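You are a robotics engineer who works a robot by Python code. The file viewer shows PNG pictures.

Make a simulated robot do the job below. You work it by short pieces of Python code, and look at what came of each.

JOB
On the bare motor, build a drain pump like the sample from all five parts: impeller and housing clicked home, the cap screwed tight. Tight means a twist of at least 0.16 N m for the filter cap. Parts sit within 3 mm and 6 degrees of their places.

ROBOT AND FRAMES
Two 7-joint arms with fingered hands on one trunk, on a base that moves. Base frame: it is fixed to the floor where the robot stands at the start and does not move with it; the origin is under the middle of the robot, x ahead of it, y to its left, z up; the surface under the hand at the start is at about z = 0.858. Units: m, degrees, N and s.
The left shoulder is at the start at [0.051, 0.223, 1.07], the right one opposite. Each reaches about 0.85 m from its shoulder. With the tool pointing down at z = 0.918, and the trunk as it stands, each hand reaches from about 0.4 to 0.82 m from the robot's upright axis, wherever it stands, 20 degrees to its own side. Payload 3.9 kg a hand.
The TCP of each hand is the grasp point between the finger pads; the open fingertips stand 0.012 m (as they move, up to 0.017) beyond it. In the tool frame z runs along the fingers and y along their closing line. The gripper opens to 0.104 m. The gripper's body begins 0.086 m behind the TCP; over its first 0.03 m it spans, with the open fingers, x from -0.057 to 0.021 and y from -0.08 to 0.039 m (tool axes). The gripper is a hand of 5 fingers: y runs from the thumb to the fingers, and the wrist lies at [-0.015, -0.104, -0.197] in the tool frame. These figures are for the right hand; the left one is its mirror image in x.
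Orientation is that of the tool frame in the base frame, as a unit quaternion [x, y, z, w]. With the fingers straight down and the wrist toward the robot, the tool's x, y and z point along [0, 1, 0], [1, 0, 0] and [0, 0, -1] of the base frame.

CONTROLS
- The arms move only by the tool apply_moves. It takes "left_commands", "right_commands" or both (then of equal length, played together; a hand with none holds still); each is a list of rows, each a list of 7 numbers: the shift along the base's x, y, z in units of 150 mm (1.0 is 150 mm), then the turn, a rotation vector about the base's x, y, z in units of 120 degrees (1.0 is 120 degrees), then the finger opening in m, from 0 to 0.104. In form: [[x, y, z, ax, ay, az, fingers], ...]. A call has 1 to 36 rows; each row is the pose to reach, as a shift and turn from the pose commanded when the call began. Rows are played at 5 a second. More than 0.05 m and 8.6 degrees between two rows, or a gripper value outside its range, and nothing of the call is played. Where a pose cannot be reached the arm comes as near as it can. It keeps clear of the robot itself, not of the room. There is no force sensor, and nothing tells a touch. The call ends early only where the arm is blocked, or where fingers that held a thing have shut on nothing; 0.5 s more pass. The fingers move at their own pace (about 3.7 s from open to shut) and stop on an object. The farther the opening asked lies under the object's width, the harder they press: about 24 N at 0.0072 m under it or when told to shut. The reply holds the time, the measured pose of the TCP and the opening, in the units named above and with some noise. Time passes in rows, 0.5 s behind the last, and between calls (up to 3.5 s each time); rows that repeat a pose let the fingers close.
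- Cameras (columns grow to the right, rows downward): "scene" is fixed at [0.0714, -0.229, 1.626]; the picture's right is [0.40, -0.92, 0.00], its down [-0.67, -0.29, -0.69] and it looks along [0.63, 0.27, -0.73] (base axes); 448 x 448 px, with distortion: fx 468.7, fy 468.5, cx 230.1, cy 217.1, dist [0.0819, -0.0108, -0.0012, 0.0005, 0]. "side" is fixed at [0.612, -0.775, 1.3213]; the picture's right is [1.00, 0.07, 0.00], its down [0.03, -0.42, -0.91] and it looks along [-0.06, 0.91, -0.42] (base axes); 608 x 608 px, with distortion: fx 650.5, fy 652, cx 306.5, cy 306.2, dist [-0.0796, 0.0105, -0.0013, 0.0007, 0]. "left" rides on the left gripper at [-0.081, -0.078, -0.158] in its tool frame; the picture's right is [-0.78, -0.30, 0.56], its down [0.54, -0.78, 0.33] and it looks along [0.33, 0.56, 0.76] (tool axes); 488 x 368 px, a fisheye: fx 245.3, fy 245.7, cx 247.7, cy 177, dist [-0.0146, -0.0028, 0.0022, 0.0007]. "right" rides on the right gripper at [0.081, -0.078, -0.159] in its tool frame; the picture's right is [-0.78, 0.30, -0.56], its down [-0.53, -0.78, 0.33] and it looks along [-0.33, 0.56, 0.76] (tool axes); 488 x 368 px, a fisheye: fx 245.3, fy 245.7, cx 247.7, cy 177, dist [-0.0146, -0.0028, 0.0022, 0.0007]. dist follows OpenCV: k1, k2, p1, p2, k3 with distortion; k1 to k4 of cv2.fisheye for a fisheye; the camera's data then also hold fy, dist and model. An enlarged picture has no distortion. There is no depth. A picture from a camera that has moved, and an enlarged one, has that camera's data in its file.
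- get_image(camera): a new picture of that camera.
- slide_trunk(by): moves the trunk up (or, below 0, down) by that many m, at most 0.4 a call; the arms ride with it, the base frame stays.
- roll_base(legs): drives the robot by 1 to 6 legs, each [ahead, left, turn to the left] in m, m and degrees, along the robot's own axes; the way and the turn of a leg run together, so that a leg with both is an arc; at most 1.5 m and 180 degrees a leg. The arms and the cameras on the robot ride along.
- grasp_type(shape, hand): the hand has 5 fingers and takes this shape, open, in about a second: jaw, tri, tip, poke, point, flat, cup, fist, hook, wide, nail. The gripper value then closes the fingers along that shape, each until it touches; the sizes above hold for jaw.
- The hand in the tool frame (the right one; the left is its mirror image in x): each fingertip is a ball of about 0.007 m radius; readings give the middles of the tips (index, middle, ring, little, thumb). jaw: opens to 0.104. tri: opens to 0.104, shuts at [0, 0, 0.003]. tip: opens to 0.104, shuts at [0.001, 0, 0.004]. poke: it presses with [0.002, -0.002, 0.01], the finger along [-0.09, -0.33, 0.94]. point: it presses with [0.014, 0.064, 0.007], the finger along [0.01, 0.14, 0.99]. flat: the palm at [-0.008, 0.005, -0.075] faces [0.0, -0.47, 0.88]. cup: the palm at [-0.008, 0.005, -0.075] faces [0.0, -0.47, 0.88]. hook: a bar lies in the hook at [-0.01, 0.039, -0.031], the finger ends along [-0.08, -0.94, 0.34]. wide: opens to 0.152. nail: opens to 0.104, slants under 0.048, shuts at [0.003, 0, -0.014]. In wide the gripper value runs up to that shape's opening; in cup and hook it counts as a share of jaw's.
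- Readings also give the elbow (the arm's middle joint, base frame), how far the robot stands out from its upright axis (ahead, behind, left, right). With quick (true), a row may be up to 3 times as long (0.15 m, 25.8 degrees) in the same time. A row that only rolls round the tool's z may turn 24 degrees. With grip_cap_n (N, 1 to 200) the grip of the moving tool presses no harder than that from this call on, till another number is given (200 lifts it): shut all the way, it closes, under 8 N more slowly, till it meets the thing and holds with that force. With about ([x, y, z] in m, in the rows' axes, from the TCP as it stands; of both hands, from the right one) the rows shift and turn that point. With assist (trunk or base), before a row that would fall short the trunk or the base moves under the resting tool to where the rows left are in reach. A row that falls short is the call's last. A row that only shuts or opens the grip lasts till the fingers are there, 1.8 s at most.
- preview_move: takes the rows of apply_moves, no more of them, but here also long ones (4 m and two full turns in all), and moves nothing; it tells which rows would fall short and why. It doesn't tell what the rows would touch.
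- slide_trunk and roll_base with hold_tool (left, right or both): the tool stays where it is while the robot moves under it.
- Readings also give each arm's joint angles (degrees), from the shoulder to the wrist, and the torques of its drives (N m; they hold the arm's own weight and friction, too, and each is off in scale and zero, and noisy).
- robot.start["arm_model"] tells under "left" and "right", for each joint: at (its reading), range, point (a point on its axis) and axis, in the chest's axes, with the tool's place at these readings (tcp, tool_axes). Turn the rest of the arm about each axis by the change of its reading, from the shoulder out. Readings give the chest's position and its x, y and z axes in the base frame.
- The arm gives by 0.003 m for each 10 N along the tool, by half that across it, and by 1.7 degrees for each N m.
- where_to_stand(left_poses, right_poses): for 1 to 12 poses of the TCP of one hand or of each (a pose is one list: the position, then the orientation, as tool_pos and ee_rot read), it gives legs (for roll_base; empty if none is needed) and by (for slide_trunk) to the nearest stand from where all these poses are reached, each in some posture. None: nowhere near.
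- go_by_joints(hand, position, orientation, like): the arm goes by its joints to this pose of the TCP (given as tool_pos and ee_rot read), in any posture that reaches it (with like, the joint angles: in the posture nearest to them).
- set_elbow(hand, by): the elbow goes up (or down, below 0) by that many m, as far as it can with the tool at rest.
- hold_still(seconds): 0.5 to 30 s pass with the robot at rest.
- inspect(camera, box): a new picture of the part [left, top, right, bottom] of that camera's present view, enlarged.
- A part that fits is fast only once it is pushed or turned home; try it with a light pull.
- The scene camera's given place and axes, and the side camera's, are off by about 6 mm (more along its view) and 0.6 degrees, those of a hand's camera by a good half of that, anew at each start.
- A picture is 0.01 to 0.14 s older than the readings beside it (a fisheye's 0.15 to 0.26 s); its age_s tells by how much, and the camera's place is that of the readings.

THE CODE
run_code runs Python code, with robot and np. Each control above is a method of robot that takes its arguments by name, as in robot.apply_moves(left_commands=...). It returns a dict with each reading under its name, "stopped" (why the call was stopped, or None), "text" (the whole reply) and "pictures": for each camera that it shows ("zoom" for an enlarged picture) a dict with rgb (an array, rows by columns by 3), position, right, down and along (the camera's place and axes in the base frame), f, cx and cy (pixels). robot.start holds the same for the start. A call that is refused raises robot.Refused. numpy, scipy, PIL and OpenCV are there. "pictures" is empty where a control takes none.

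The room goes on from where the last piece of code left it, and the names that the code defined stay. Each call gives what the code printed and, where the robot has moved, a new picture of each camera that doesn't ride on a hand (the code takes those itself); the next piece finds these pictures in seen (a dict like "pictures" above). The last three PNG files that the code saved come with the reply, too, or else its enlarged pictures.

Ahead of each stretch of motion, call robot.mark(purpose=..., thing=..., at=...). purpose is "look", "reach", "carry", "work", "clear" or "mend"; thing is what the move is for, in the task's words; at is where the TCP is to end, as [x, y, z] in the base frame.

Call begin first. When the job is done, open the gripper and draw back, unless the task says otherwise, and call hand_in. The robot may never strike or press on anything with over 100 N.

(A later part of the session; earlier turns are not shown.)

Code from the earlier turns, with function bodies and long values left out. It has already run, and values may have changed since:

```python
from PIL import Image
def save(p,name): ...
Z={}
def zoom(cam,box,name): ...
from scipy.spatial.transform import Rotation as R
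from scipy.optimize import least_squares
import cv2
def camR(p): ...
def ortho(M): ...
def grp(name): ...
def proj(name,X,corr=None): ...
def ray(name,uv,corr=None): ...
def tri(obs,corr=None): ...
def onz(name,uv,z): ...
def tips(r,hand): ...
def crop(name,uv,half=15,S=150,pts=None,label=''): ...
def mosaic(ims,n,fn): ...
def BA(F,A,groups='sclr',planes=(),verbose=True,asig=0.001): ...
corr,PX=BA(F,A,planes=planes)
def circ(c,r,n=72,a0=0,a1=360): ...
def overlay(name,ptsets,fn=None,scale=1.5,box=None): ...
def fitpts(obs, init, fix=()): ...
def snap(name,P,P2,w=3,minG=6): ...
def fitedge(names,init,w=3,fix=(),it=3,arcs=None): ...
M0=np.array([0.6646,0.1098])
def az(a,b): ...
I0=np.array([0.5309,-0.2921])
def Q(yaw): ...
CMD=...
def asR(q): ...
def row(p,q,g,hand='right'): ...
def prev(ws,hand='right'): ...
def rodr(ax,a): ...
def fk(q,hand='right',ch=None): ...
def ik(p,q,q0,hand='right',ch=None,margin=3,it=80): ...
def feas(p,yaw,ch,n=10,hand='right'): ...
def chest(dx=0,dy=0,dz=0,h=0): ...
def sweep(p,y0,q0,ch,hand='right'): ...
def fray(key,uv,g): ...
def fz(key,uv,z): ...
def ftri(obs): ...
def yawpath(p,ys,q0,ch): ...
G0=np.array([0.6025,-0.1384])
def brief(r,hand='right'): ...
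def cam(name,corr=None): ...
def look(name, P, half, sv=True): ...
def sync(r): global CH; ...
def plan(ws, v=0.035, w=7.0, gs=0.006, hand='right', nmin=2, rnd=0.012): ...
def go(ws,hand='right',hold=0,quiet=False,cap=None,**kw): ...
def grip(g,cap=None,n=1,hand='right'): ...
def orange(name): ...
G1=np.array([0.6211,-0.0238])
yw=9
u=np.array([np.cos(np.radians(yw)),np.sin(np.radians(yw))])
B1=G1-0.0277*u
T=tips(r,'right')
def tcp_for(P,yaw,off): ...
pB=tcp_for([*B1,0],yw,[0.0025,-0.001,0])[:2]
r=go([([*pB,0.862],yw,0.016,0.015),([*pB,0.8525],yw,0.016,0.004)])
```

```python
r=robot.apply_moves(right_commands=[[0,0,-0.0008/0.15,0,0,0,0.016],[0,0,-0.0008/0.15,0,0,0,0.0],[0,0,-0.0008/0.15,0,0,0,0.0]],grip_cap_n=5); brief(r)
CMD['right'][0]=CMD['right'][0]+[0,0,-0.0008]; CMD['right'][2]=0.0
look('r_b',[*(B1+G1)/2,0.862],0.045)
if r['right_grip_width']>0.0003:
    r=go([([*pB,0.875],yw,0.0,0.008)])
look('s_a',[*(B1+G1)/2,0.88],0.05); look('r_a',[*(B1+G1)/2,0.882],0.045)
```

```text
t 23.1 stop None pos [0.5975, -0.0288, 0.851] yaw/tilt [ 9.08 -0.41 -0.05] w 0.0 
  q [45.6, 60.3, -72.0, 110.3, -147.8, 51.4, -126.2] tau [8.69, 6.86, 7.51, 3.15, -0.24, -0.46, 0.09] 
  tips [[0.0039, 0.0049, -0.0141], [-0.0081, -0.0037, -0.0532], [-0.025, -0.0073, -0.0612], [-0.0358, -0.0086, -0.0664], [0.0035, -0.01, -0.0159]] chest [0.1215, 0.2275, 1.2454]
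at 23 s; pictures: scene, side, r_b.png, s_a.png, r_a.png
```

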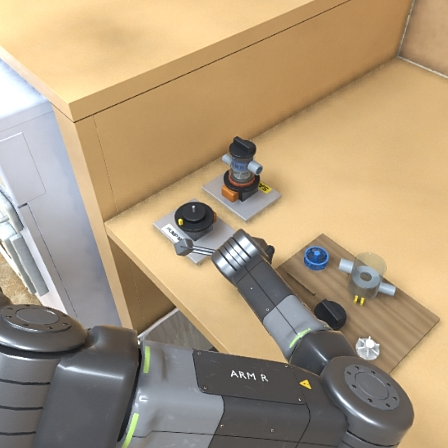

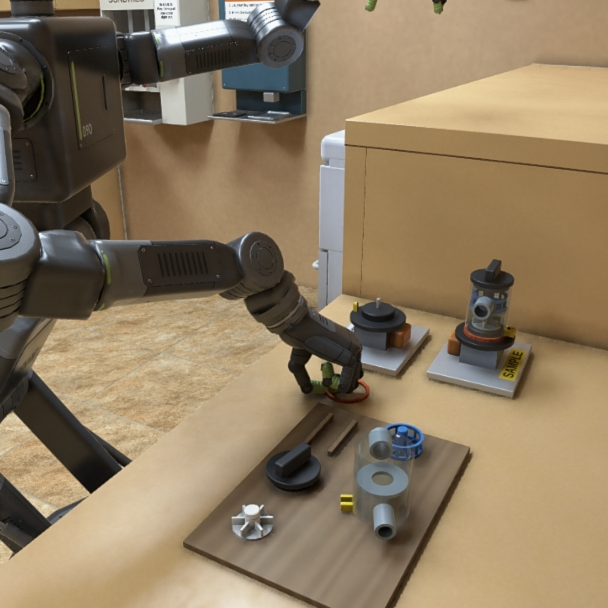

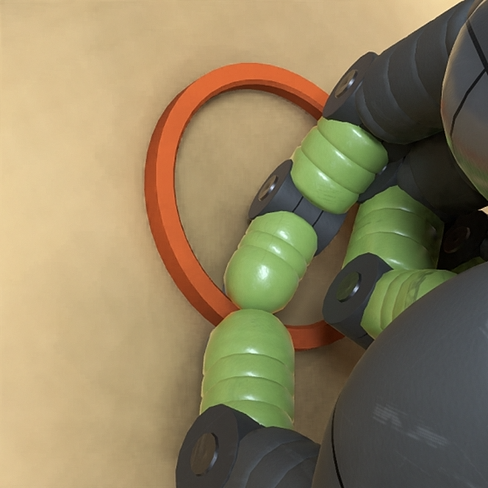

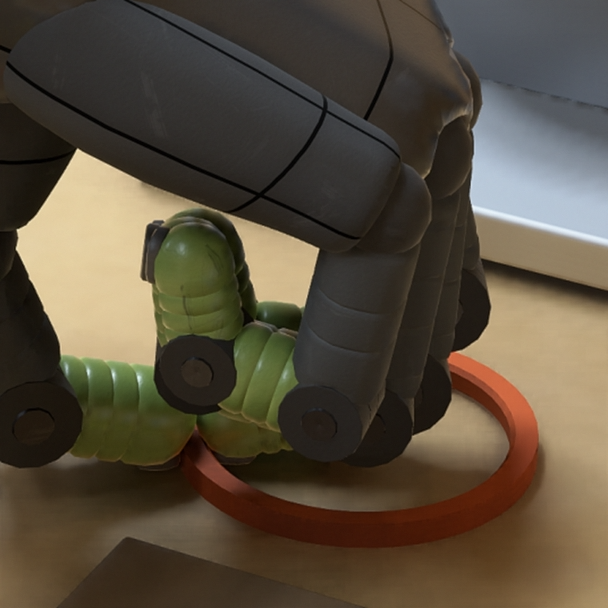

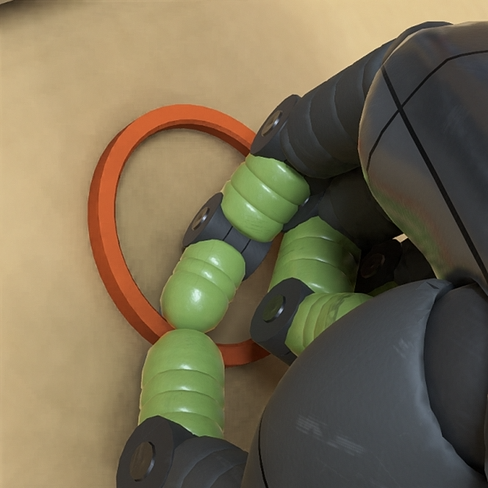

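```python
r=go([([*pB,0.868],yw,0.0,0.008)])
look('s_a',[*(B1+G1)/2,0.875],0.05); look('r_a',[*(B1+G1)/2,0.875],0.045)
```

```text
t 24.3 stop None pos [0.596, -0.0305, 0.8694] yaw/tilt [ 9.08 -0.41 -0.05] w 0.0 
  q [47.1, 61.3, -71.3, 112.2, -145.6, 53.2, -127.0] tau [9.72, 6.04, 7.73, 2.49, -0.25, -0.38, 0.13] 
  tips [[0.0037, 0.0047, -0.0126], [-0.0084, -0.0033, -0.0575], [-0.0247, -0.0052, -0.0636], [-0.0375, -0.0065, -0.0692], [0.002, -0.0103, -0.0153]] chest [0.1216, 0.2275, 1.2454]
  err mm [ 0.9 -0.1  1.4] rows 4
at 24 s; pictures: scene, side, s_a.png, r_a.png
```

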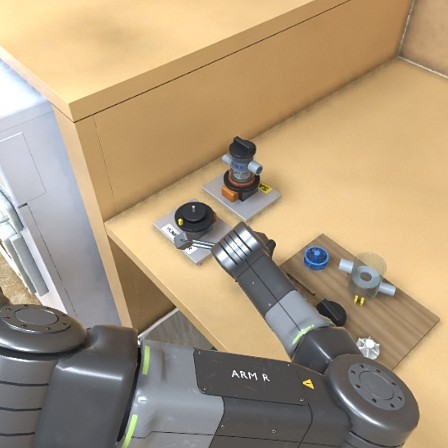

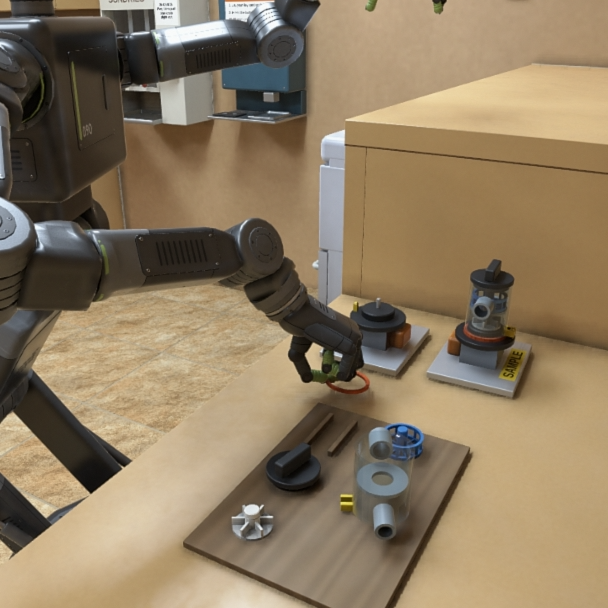

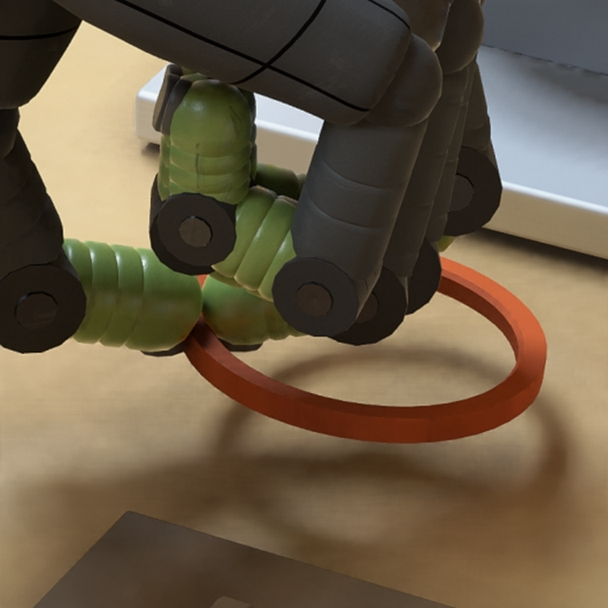

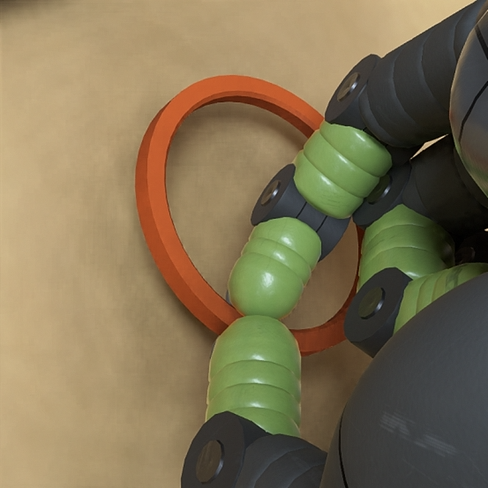

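```python
def sdf_rev(Pl,rects):
    rr=np.hypot(Pl[...,0],Pl[...,1]); z=Pl[...,2]; out=None
    for r0,r1,z0,z1 in rects:
        a=np.maximum(r0-rr,rr-r1); b=np.maximum(z0-z,z-z1)
        s=np.hypot(np.maximum(a,0),np.maximum(b,0))+np.minimum(np.maximum(a,b),0)
        out=s if out is None else np.minimum(out,s)
    return out
def fit_sil(obs,rects,x0,span=0.045,fs=0.3):
    rays=[ray(n,uv) for n in obs for uv in obs[n]]; C=np.array([q[0] for q in rays]); D=np.array([q[1] for q in rays])
    t=((np.array(x0[:3])-C)*D).sum(1)[:,None]+np.linspace(-span,span,361)[None]; W=C[:,None]+t[...,None]*D[:,None]
    def res(x):
        Rm=R.from_rotvec([x[3],x[4],0],degrees=True).as_matrix()
        return 1000*sdf_rev((W-x[:3])@Rm,rects).min(1)
    x=np.array(x0,float)
    for f_ in (3,1,fs):
        s=least_squares(res,x,x_scale=[.001,.001,.001,2,2],diff_step=None,loss='cauchy',f_scale=f_,jac=lambda y:np.stack([(res(y+e)-res(y-e))/(2*e.sum()) for e in np.diag([1e-4,1e-4,1e-4,.2,.2])],1),max_nfev=25); x=s.x
    return x,float(np.median(np.abs(s.fun))),len(C)
def ring_edges(name,P,maxn=150,dark_ok=False):
    im=Z[name]['rgb']; hsv=cv2.cvtColor(im,cv2.COLOR_RGB2HSV)
    m=(((hsv[...,0]<12)|(hsv[...,0]>175))&(hsv[...,1]>135)&(hsv[...,2]>55)).astype(np.uint8)
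    roi=np.zeros_like(m); cv2.fillConvexPoly(roi,cv2.convexHull(np.int32(proj(name,np.vstack([circ(np.array(P)+[0,0,dz],0.037) for dz in(-.008,.012)])))),1); m&=roi
    m=cv2.morphologyEx(m,cv2.MORPH_OPEN,np.ones((3,3),np.uint8))
    occ=((hsv[...,0]>28)&(hsv[...,0]<60)&(hsv[...,1]>60))
    if not dark_ok: occ|=(hsv[...,2]<85)&(hsv[...,1]<110)
    occ=cv2.dilate(occ.astype(np.uint8),np.ones((7,7),np.uint8))
    ys,xs=np.nonzero(m[:,1:]!=m[:,:-1]); a=np.c_[xs+.5,ys]; ys,xs=np.nonzero(m[1:]!=m[:-1]); a=np.r_[a,np.c_[xs,ys+.5]]
    a=a[occ[a[:,1].astype(int),a[:,0].astype(int)]==0]
    return a[np.random.default_rng(0).permutation(len(a))[:maxn]]
RING=[(0.0256,0.030,0,0.0045)]
def posed(x,P): return R.from_rotvec([x[3],x[4],0],degrees=True).apply(P)+x[:3]
x,e,n=fit_sil({k:ring_edges(k,[*G1,0.871]) for k in('s_a','r_a')},RING,[*G1,0.871,0,10]); print(np.round(x,4),e,n)
def in_tool(x,r):
    q=R.from_quat(r['right_ee_rot']); return q.inv().apply(x[:3]-r['right_tool_pos']),q.inv().apply(R.from_rotvec([x[3],x[4],0],degrees=True).apply([0,0,1]))
print(in_tool(x,r)); xr=x
cs=[posed(x,circ([0,0,z],rr)) for z,rr in[(0,.03),(.0045,.03),(.0045,.0256)]]
overlay('s_a',cs,'o1.png',1.2);overlay('r_a',cs,'o2.png',1.5)
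```

```text
[ 0.619  -0.0234  0.87   -6.5012  6.0287] 0.26872608882802074 300
(array([ 0.00341674,  0.02379344, -0.00042398]), array([ 0.09310802,  0.12817925, -0.98737074]))
at 24 s; pictures: o1.png, o2.png
```

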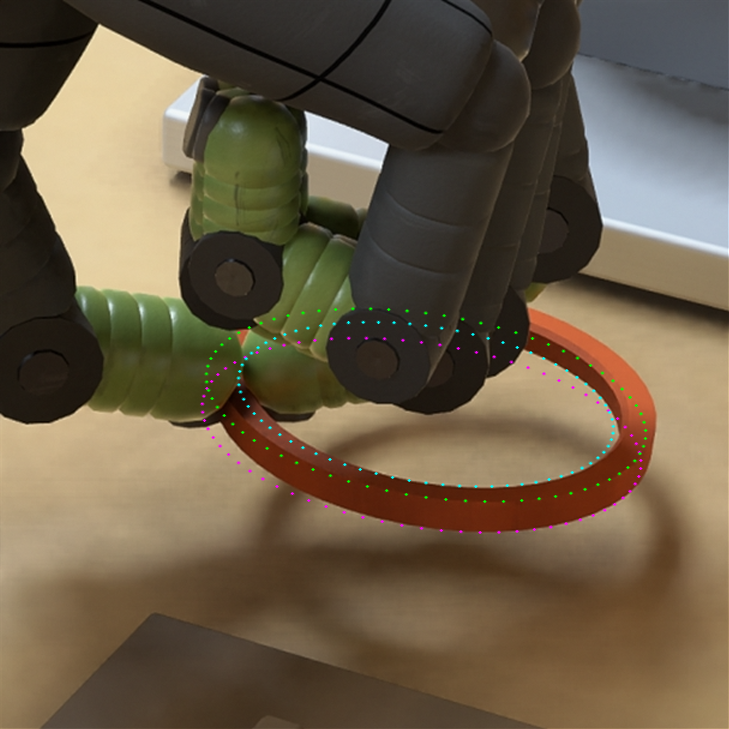

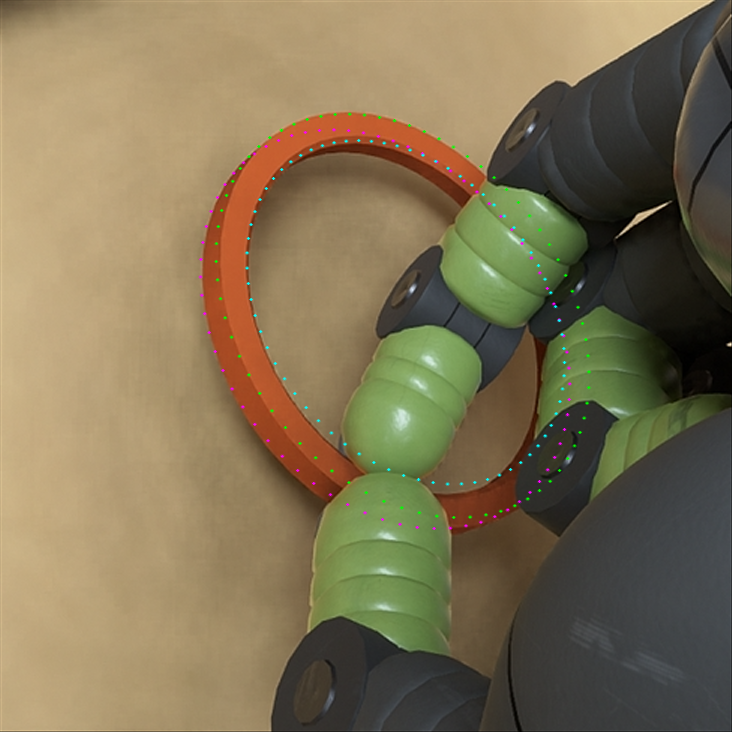

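```python
def fit_ring(names,P,starts=((0,0),(6,8),(-6,8),(6,-6)),**kw):
    obs={k:ring_edges(k,P,100,**kw) for k in names}
    outs=[fit_sil(obs,RING,[*P,a,b]) for a,b in starts]
    for o in outs: print('   ',np.round(o[0],4),round(o[1],3))
    x=min(outs,key=lambda o:o[1])[0]
    cs=[posed(x,circ([0,0,z],rr)) for z,rr in[(0,.03),(.0045,.03),(.0045,.0256)]]
    for i,k in enumerate(names): overlay(k,cs,f'o{i+1}.png',1.2)
    return x
xr=fit_ring(('s_a','r_a'),[0.620,-0.024,0.873]); print(in_tool(xr,r))
```

```text
[ 0.619  -0.0234  0.87   -6.4126  5.7069] 0.244
    [ 0.6186 -0.0232  0.8703 -5.5684  6.2184] 0.271
    [ 0.6188 -0.0233  0.8701 -6.0619  5.7913] 0.244
    [ 0.6188 -0.0233  0.8701 -6.0307  5.7313] 0.243
(array([ 0.00349269,  0.02365033, -0.00050016]), array([ 0.0858863 ,  0.12184748, -0.98882594]))
at 24 s; pictures: o1.png, o2.png
```

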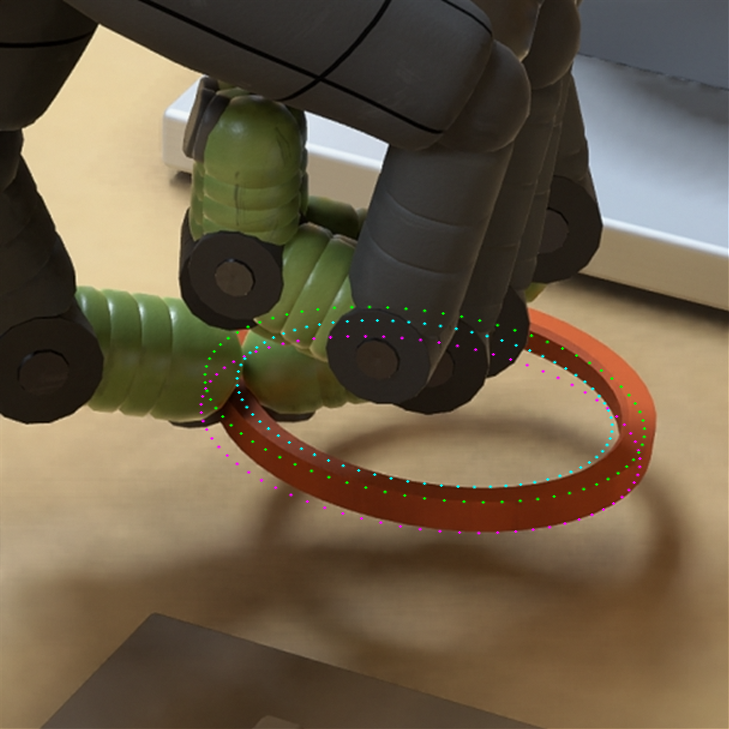

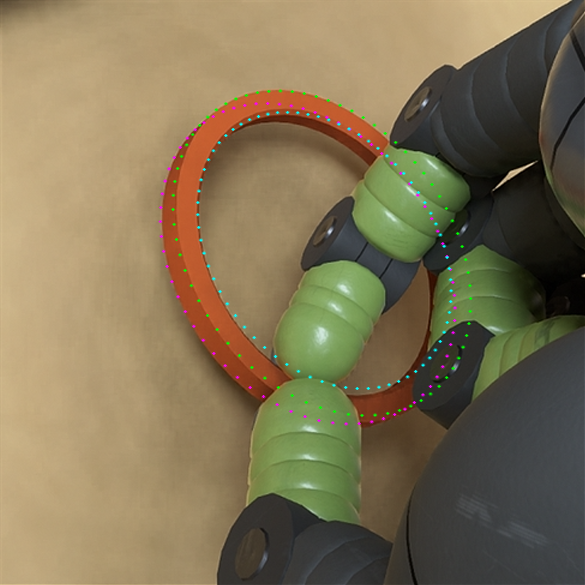

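```python
look('s_a',[*(B1+G1)/2,0.875],0.05,False); look('r_a',[*(B1+G1)/2,0.875],0.045,False)
ims=[]
for k in('s_a','r_a'):
    E=ring_edges(k,[0.620,-0.024,0.873],400); x,e,n=fit_sil({k:E[:150]},RING,[0.620,-0.024,0.873,0,8]); print(k,np.round(x,4),e)
    o=overlay(k,[posed(x,circ([0,0,z],rr)) for z,rr in[(0,.03),(.0045,.03),(.0045,.0256)]],None,1.2)
    for q in E: cv2.circle(o,(int(q[0]*1.2),int(q[1]*1.2)),1,(255,255,255),-1)
    Image.fromarray(o).save(k+'.png')
```

```text
s_a [ 0.6203 -0.0241  0.8728 -1.7996  6.0146] 0.11279332370466369
r_a [ 0.6166 -0.0224  0.8718 -1.6483  6.0312] 0.13469334090364388
at 24 s; pictures: s_a.png, r_a.png
```

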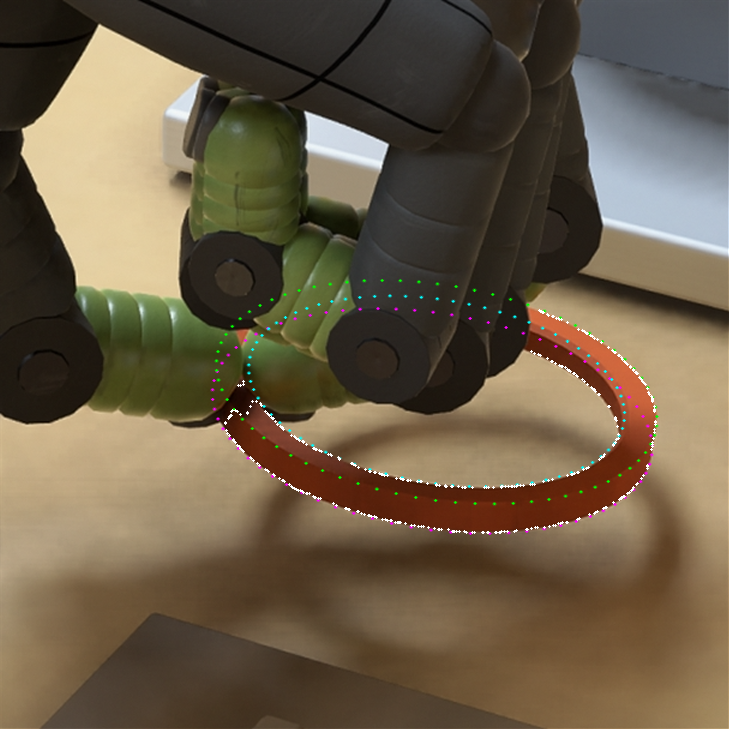

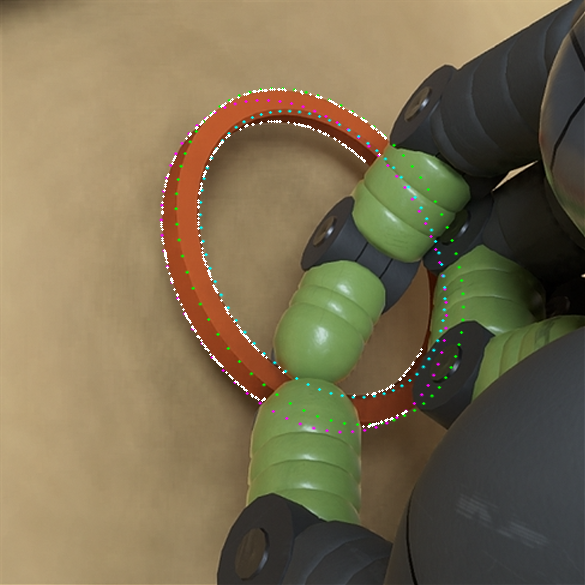

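```python
p0,q0,_=CMD['right']; offR=q0.inv().apply(np.array([0.6198,-0.0236,0.8728])-p0)
q1=R.from_rotvec([1.7,-6,0],degrees=True)*q0
tgt=tcp_for([*M0,0.944],q1,offR)
robot.mark(purpose='carry',thing='seal ring',at=[float(tgt[0]),float(tgt[1]),float(tgt[2]-0.015)])
r=go([(p0+[0,0.003,0.03],q0,0.0,0.012),(tcp_for([0.635,0.02,0.95],q1,offR),q1,0.0,0.02),(tcp_for([M0[0]-0.005,M0[1]-0.015,0.955],q1,offR),q1,0.0,0.022),(tgt,q1,0.0,0.01)])
look('s_a',[*M0,0.935],0.055); look('r_a',[*M0,0.93],0.06); look('l_a',[*M0,0.935],0.06)
```

```text
t 28.2 stop None pos [0.6408, 0.1032, 0.9364] yaw/tilt [ 9.1  -6.23  1.47] w 0.0 
  q [55.4, 41.4, -70.3, 112.4, -152.2, 71.1, -119.1] tau [11.72, 3.36, 8.02, 3.09, -0.57, -0.46, 0.12] 
  tips [[0.0047, 0.005, -0.0144], [-0.0084, -0.0033, -0.0575], [-0.0255, -0.0051, -0.0639], [-0.0375, -0.0065, -0.0692], [0.003, -0.01, -0.0155]] chest [0.122, 0.2282, 1.2454]
  err mm [ 0.2  0.1 -0. ] rows 13
at 28 s; pictures: scene, side, s_a.png, r_a.png, l_a.png
```

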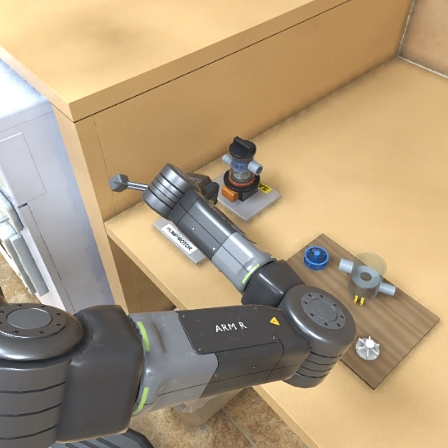

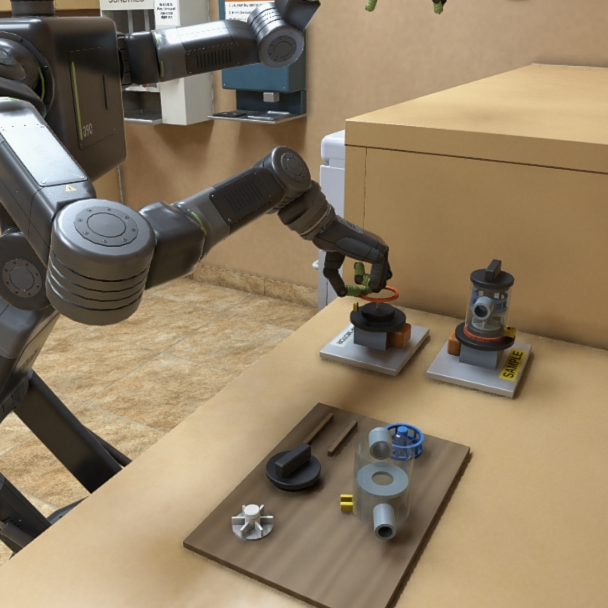

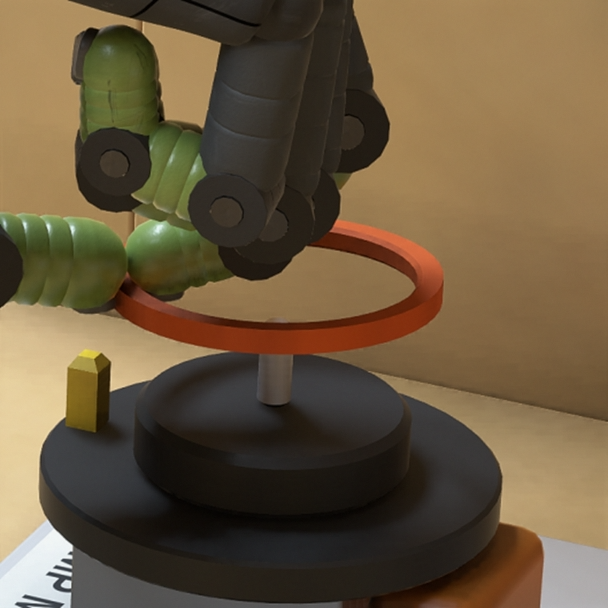

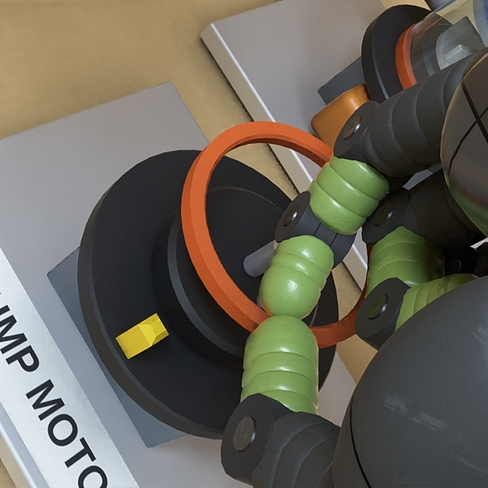

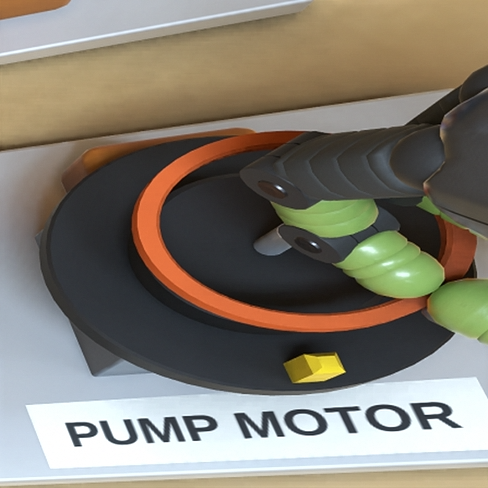

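```python
M0=np.array([0.6646,0.1099])
def line(a,b,n=20): return np.linspace(a,b,n+2)[1:-1]
def motor_edges(name):
    c=cam(name)[0]; a=np.degrees(np.arctan2(c[1]-M0[1],c[0]-M0[0])); P=[];P2=[]
    for z,rr,a0,a1 in[(0.9093,0.0417,a+85,a+275),(0.9024,0.0418,a-80,a+80)]:
        P.append(circ([*M0,z],rr,50,a0,a1));P2.append(circ([*M0,z],rr,50,a0+.1,a1+.1))
    cs=[PX[k] for k in('mp_mm','mp_pm','mp_pp','mp_mp')]
    for i in range(4):
        A_,B_=cs[i],cs[(i+1)%4]; mid=(A_+B_)/2
        if (c[:2]-mid[:2])@(mid[:2]-M0)<0: L=line(A_,B_,25); P.append(L);P2.append(L+(B_-A_)*1e-3)
    return np.vstack(P),np.vstack(P2)
def register(name,ws=(10,6,3,2),edges=motor_edges):
    p=Z[name]; p.setdefault('pos0',np.array(p['position'],float)); base=p['pos0']; d=np.array(p['position'])-base
    P,P2=edges(name)
    for w in ws:
        p['position']=base+d; ob=[(a,b,o[0]) for a,b in zip(P,P2) for o in[snap(name,a[None],b[None],w,5)] if o]
        A_=np.array([o[0] for o in ob]);B_=np.array([o[1] for o in ob]);U=np.array([o[2] for o in ob])
        def res(v):
            p['position']=base+v; a=proj(name,A_); t=proj(name,B_)-a; t/=np.linalg.norm(t,axis=1)[:,None]
            return np.r_[(U-a)[:,0]*-t[:,1]+(U-a)[:,1]*t[:,0],v/0.002]
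        s=least_squares(res,d,x_scale=0.001,loss='cauchy',f_scale=w/4); d=s.x
    p['position']=base+d; print(name,'shift mm',np.round(d*1000,1),'res',round(float(np.median(np.abs(s.fun))),2),len(ob))
def motor_model(): return np.vstack([circ([*M0,0.909],0.042),circ([*M0,0.9024],0.042,36),circ([*M0,0.922],0.003,12),PX['key'],PX['shaft'],PX['mp_pp'],PX['sp_mp'],PX['mp_pm'],PX['mp_mm']])
for k in('s_a','r_a','l_a'): register(k)
def ring_obs(k,P):
    E=ring_edges(k,P,600,dark_ok=True); D=np.array([ray(k,uv)[1] for uv in E]); c=cam(k)[0]
    t=((np.array(P)-c)*D).sum(1)[:,None]+np.linspace(-.045,.045,181); W=c+t[...,None]*D[:,None]
    return E[np.abs(sdf_rev(W-P,RING).min(1))<0.003][:120]
P=np.array([*M0,0.944]); obs={k:ring_obs(k,P) for k in('s_a','r_a','l_a')}
for k in obs: print(k,*[np.round(v,4) for v in fit_sil({k:obs[k]},RING,[*P,0,0])])
xr,e,n=fit_sil(obs,RING,[*P,0,0]); print(np.round(xr,4),e,'off mm',np.round(1000*(xr[:2]-M0),1))
for k in obs: overlay(k,[motor_model()]+[posed(xr,circ([0,0,z],rr)) for z,rr in[(0,.03),(.0045,.03)]],k+'.png',1.4)
```

```text
s_a shift mm [ 0.1  1.3 -0.5] res 0.48 85
r_a shift mm [ 1.7  1.3 -0.6] res 0.24 112
l_a shift mm [ 0.9 -2.7 -2.8] res 0.23 92
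s_a [ 0.6637  0.1103  0.9433 -2.1462 -1.0154] 0.1143 120
r_a [ 0.6649  0.112   0.9401 15.5796 -2.2934] 0.8237 120
l_a [ 0.6639  0.1136  0.9467 15.4901 -0.8573] 0.4615 120
[ 0.6645  0.1129  0.9421 -2.2797 -1.5295] 0.12156766427130972 off mm [-0.1  3. ]
at 28 s; pictures: s_a.png, r_a.png, l_a.png
```

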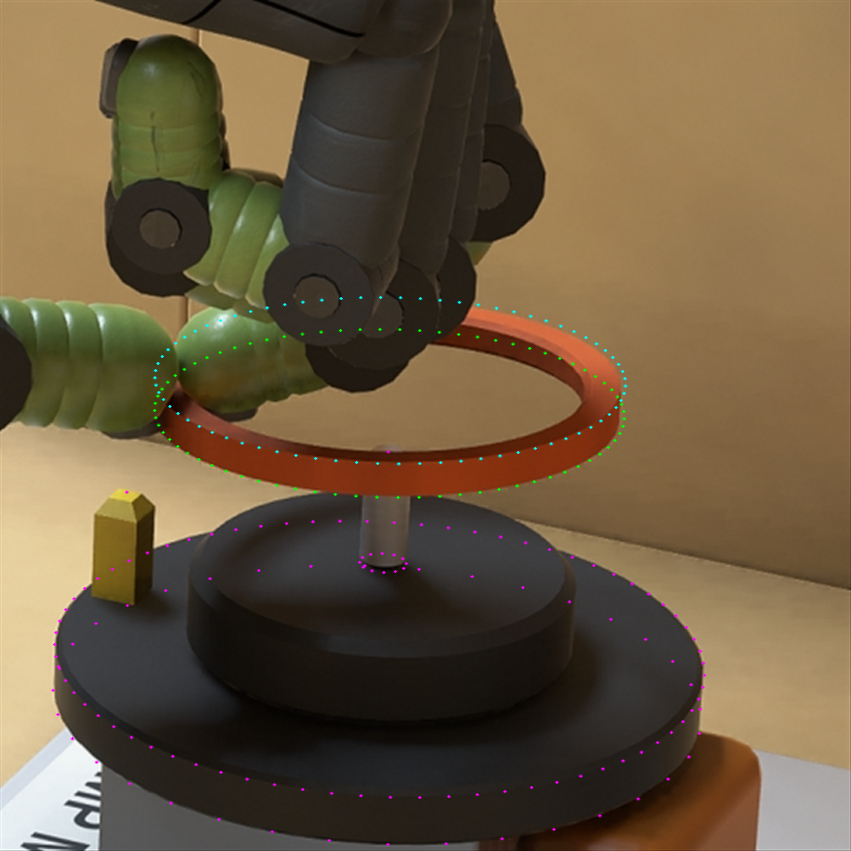

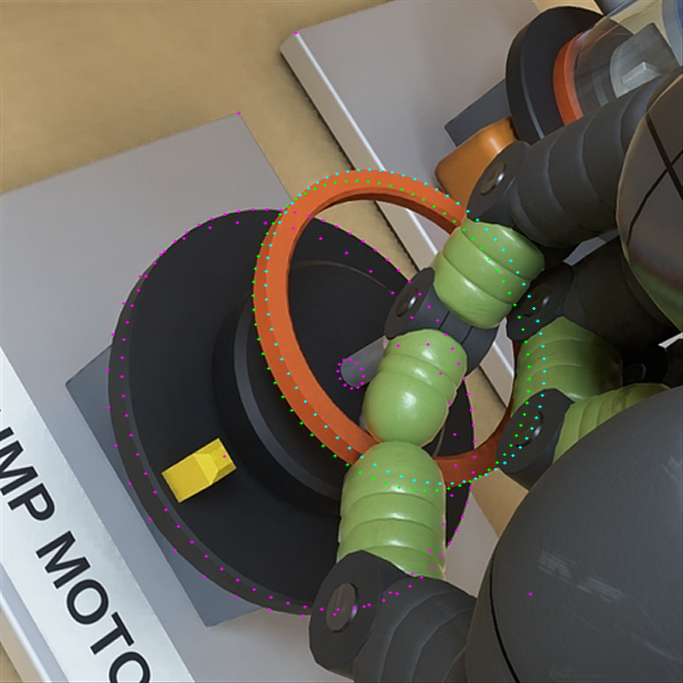

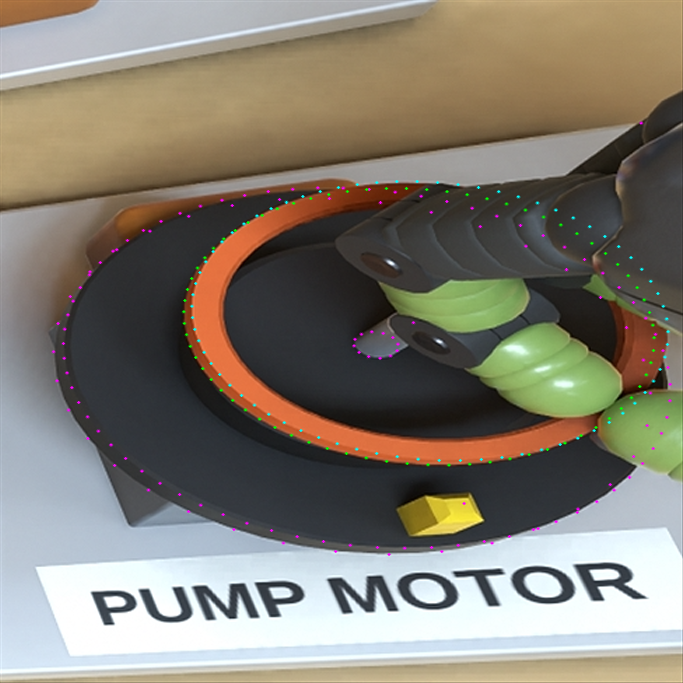

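```python
def correct(x,target,dyaw=0,level=True):
    p0,q0,_=CMD['right']; dq=R.from_euler('z',dyaw,degrees=True)*(R.from_rotvec([-x[3],-x[4],0],degrees=True) if level else R.identity())
    return np.array(target)-dq.apply(x[:3]-p0),dq*q0
p,q=correct(xr,[M0[0]+0.0005,M0[1]+0.0001,0.9335])
r=go([(p,q,0.0,0.004)])
for k,h in(('s_a',.055),('r_a',.06),('l_a',.06)): look(k,[*M0,0.93],h,False); register(k)
P=np.array([*M0,0.9335]); obs={k:ring_obs(k,P) for k in('s_a','r_a','l_a')}
xr,e,n=fit_sil(obs,RING,[*P,0,0]); print(np.round(xr,4),e,'off mm',np.round(1000*(xr[:2]-M0),1))
overlay('s_a',[posed(xr,circ([0,0,z],rr)) for z,rr in[(0,.03),(.0045,.03)]],'o1.png',1)
if e<0.25 and np.linalg.norm(xr[:2]-M0-[0.0005,0])<0.0009:
    r=grip(0.009,cap=200)
    look('s_b',[*M0,0.925],.055); look('l_b',[*M0,0.92],.06)
```

```text
t 29.4 stop None pos [0.643, 0.101, 0.9284] yaw/tilt [ 9.1  -4.55  4.1 ] w 0.0 
  q [54.4, 42.3, -69.7, 110.9, -149.9, 67.7, -119.5] tau [11.26, 3.61, 7.76, 3.41, -0.64, -0.58, 0.19] 
  tips [[0.0047, 0.005, -0.0144], [-0.0084, -0.0033, -0.0575], [-0.0255, -0.0051, -0.0639], [-0.0375, -0.0065, -0.0692], [0.003, -0.01, -0.0155]] chest [0.1221, 0.2281, 1.2454]
  err mm [2.  0.6 0.3] rows 4
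s_a shift mm [ 0.1  1.2 -0.5] res 0.53 88
r_a shift mm [ 1.4 -0.5 -0.5] res 0.41 104
l_a shift mm [ 1.  -2.8 -2.8] res 0.23 94
[0.6653 0.1096 0.9341 0.2813 0.3376] 0.12045916550713648 off mm [ 0.7 -0.3]
t 30.8 stop None pos [0.6429, 0.1009, 0.9283] yaw/tilt [ 9.1  -4.64  4.03] w 0.0094 
  q [54.4, 42.3, -69.7, 110.9, -149.9, 67.7, -119.5] tau [11.79, 2.93, 7.85, 3.05, -0.55, -0.49, 0.14] 
  tips [[0.0032, 0.0119, -0.0131], [-0.0082, -0.0042, -0.0481], [-0.0253, -0.0049, -0.0582], [-0.0359, -0.0084, -0.0634], [0.0026, -0.0132, -0.0141]] chest [0.122, 0.2282, 1.2454]
at 31 s; pictures: scene, side, o1.png, s_b.png, l_b.png
```

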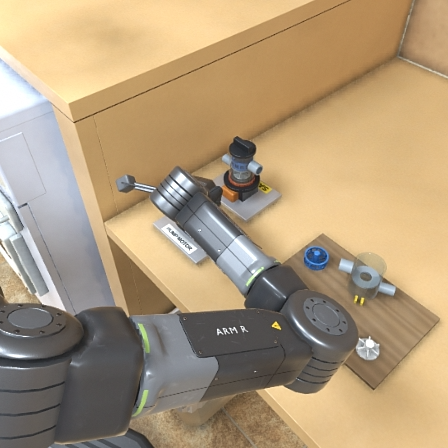

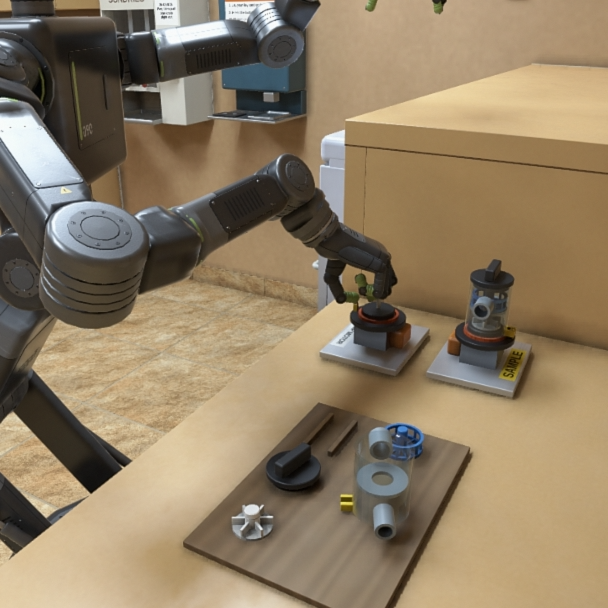

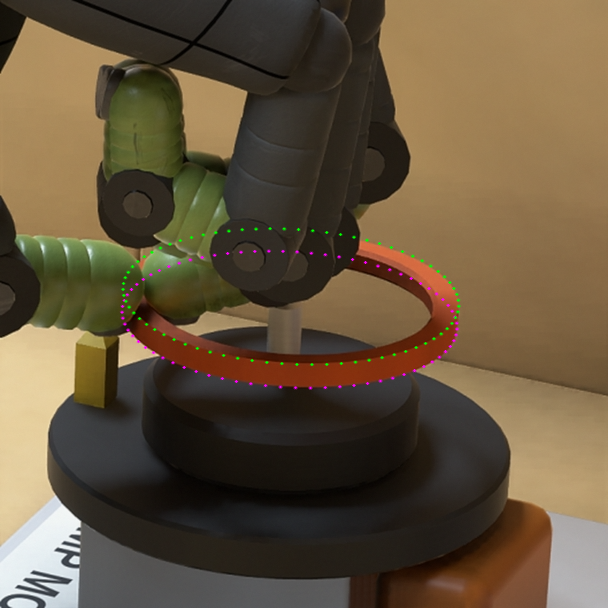

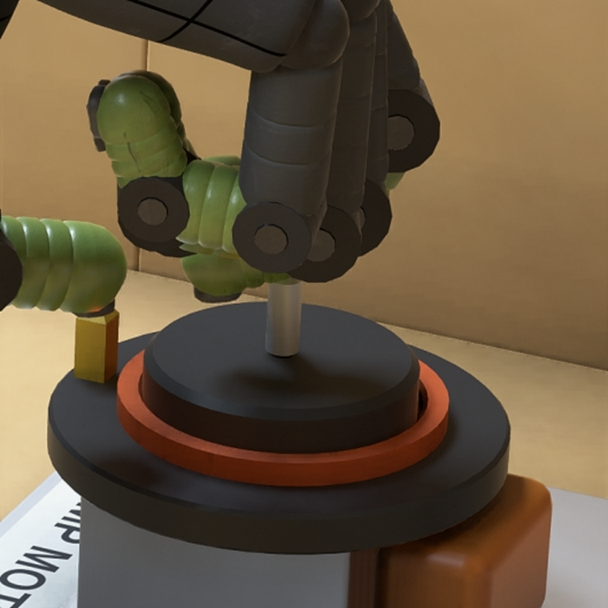

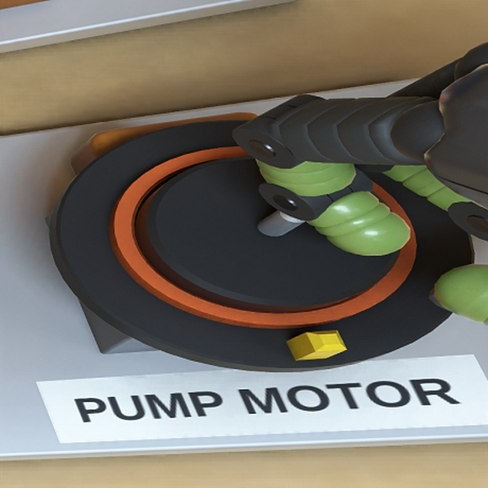

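```python
robot.mark(purpose='clear',thing='seal ring',at=[0.635,0.08,0.975])
p0,q0,_=CMD['right']
r=go([(p0+[0,0,0.02],q0,0.012,0.015),([0.635,0.08,0.975],5,0.02,0.02)],quiet=True)
robot.mark(purpose='reach',thing='impeller',at=[0.531,-0.292,0.8865])
r=robot.grasp_type(shape='tip',hand='right'); CMD['right'][2]=r['right_grip_width']
r=go([([0.54,-0.25,0.965],-22,0.036),([*I0,0.94],-25,0.028,0.025),([*I0,0.912],-25,0.028,0.015)],gs=0.0065)
print(np.round(tips(r,'right'),4))
look('s_a',[*I0,0.9],0.05); look('r_a',[*I0,0.89],0.05)
```

```text
t 37.5 stop None pos [0.5302, -0.2926, 0.9131] yaw/tilt [-24.81  -0.32  -0.07] w 0.027 
  q [41.0, 92.6, -68.3, 108.7, -136.2, 41.0, -112.5] tau [5.61, 11.44, 7.91, 0.73, -0.43, -0.25, 0.18] 
  tips [[0.0002, 0.0211, 0.003], [-0.0079, -0.0038, -0.0469], [-0.0244, -0.0066, -0.0551], [-0.0356, -0.0076, -0.0623], [-0.0004, -0.0212, 0.003]] chest [0.1213, 0.2264, 1.2461]
  err mm [-0.7 -0.5  1.1] rows 15
[[ 0.5495 -0.3013  0.9102]
 [ 0.5232 -0.2981  0.96  ]
 [ 0.5137 -0.3119  0.9681]
 [ 0.508  -0.3216  0.9753]
 [ 0.5108 -0.2841  0.91  ]]
at 38 s; pictures: scene, side, s_a.png, r_a.png
```

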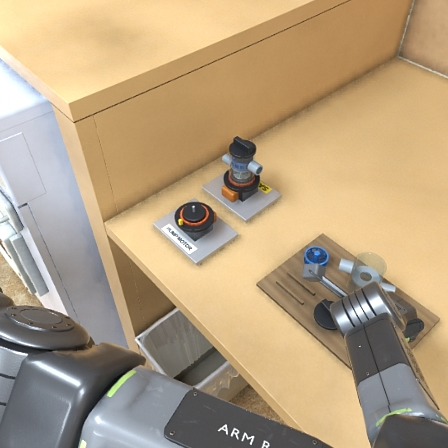

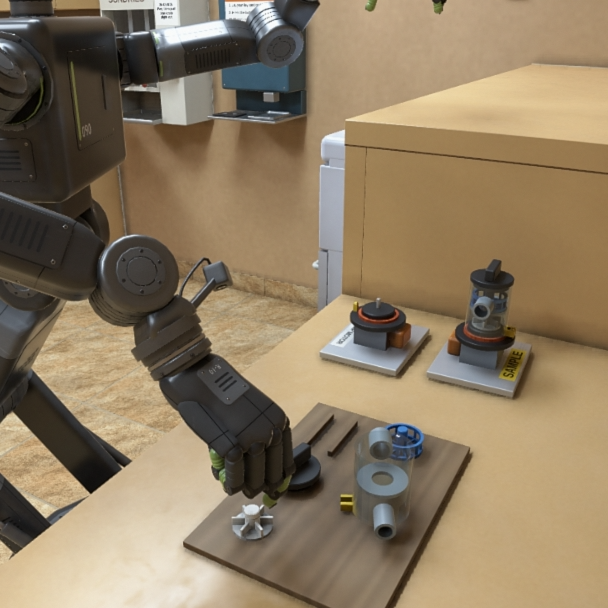

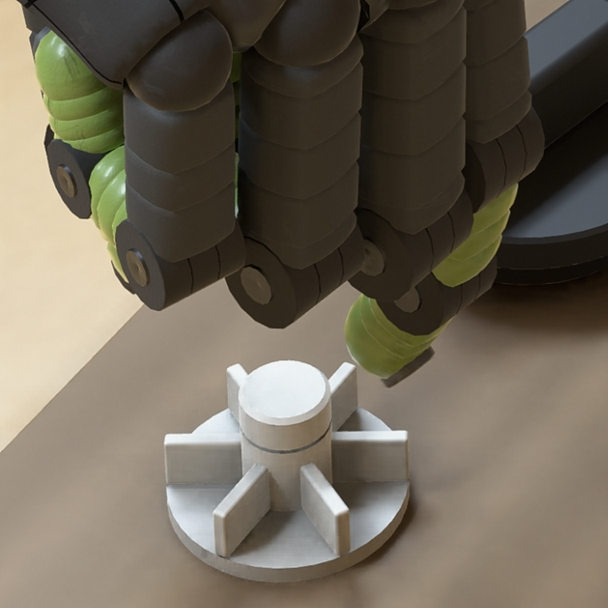

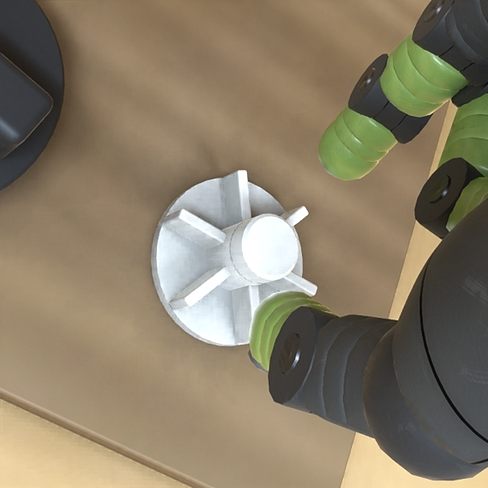

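```python
print(Z['r_a']['position'],tri({'s_a':(285,387),'r_a':(271,247)}))
print('index',tri({'s_a':(383,342),'r_a':(344,155)}))
print(proj('r_a',tips(r,'right')[[0,4]]),proj('s_a',tips(r,'right')[[0,4]]))
def imp_model(vaz=5):
    P=[circ([0,0,0],.02,48),circ([0,0,.003],.02,48),circ([0,0,.022],.0065,20),circ([0,0,.016],.0075,20)]
    for k in range(6):
        a=np.radians(vaz+60*k); u=np.array([np.cos(a),np.sin(a),0]); P.append(np.linspace(u*.0075,u*.02,8)+[0,0,.013])
    return np.vstack(P)
overlay('r_a',[imp_model()+[*I0,0.8663],tips(r,'right')],'o1.png',1.8)
```

```text
[ 0.4917 -0.1876  1.071 ] (array([ 0.53024287, -0.29189268,  0.88848219]), [np.float64(0.6), np.float64(0.6)])
index (array([ 0.54791043, -0.30080071,  0.90660834]), [np.float64(0.4), np.float64(0.4)])
[[354.19675487 142.54411101]
 [294.12870023 323.56375574]] [[389.11369797 327.21939995]
 [165.22322226 245.425817  ]]
at 38 s; pictures: o1.png
```

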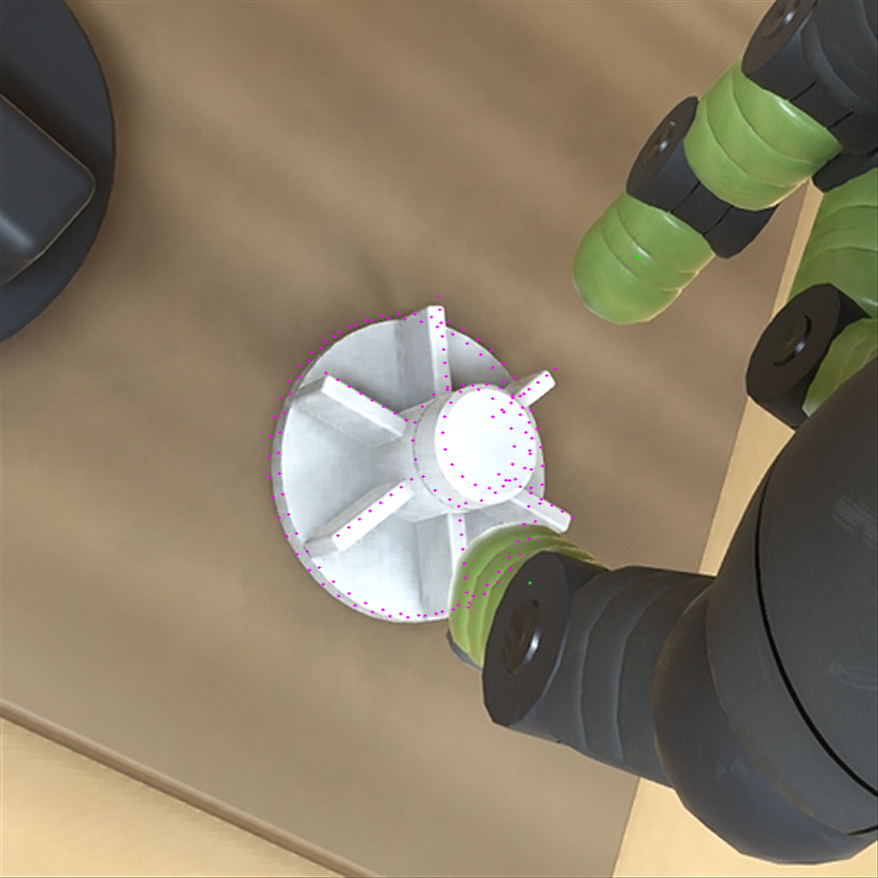

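```python
pI=[I0[0],I0[1]+0.0002]
r=go([([*pI,0.8875],-25,0.028,0.009)])
look('r_b',[*I0,0.88],0.04)
r=grip(0.0,cap=10,n=2)
look('s_a',[*I0,0.885],0.045); look('r_a',[*I0,0.88],0.04)
```

```text
t 38.7 stop None pos [0.5306, -0.2919, 0.8885] yaw/tilt [-24.81  -0.32  -0.07] w 0.027 
  q [39.3, 90.5, -69.7, 106.7, -140.3, 39.2, -109.1] tau [5.31, 11.24, 7.71, 0.38, -0.43, -0.28, 0.21] 
  tips [[0.0002, 0.0211, 0.003], [-0.0079, -0.0038, -0.0469], [-0.0244, -0.0066, -0.0551], [-0.0356, -0.0076, -0.0623], [-0.0004, -0.0212, 0.003]] chest [0.1214, 0.2264, 1.2461]
  err mm [-0.3  0.   1. ] rows 4
t 40.5 stop None pos [0.5305, -0.2917, 0.8887] yaw/tilt [-24.81  -0.32  -0.07] w 0.009 
  q [39.3, 90.5, -69.7, 106.7, -140.3, 39.2, -109.1] tau [5.31, 10.88, 8.09, 0.87, -0.34, -0.29, 0.13] 
  tips [[0.0016, 0.0119, 0.004], [-0.0082, -0.003, -0.0544], [-0.0247, -0.0076, -0.0617], [-0.0363, -0.0079, -0.0682], [0.0001, -0.0122, 0.0026]] chest [0.1213, 0.2264, 1.2461]
at 40 s; pictures: scene, side, r_b.png, s_a.png, r_a.png
```

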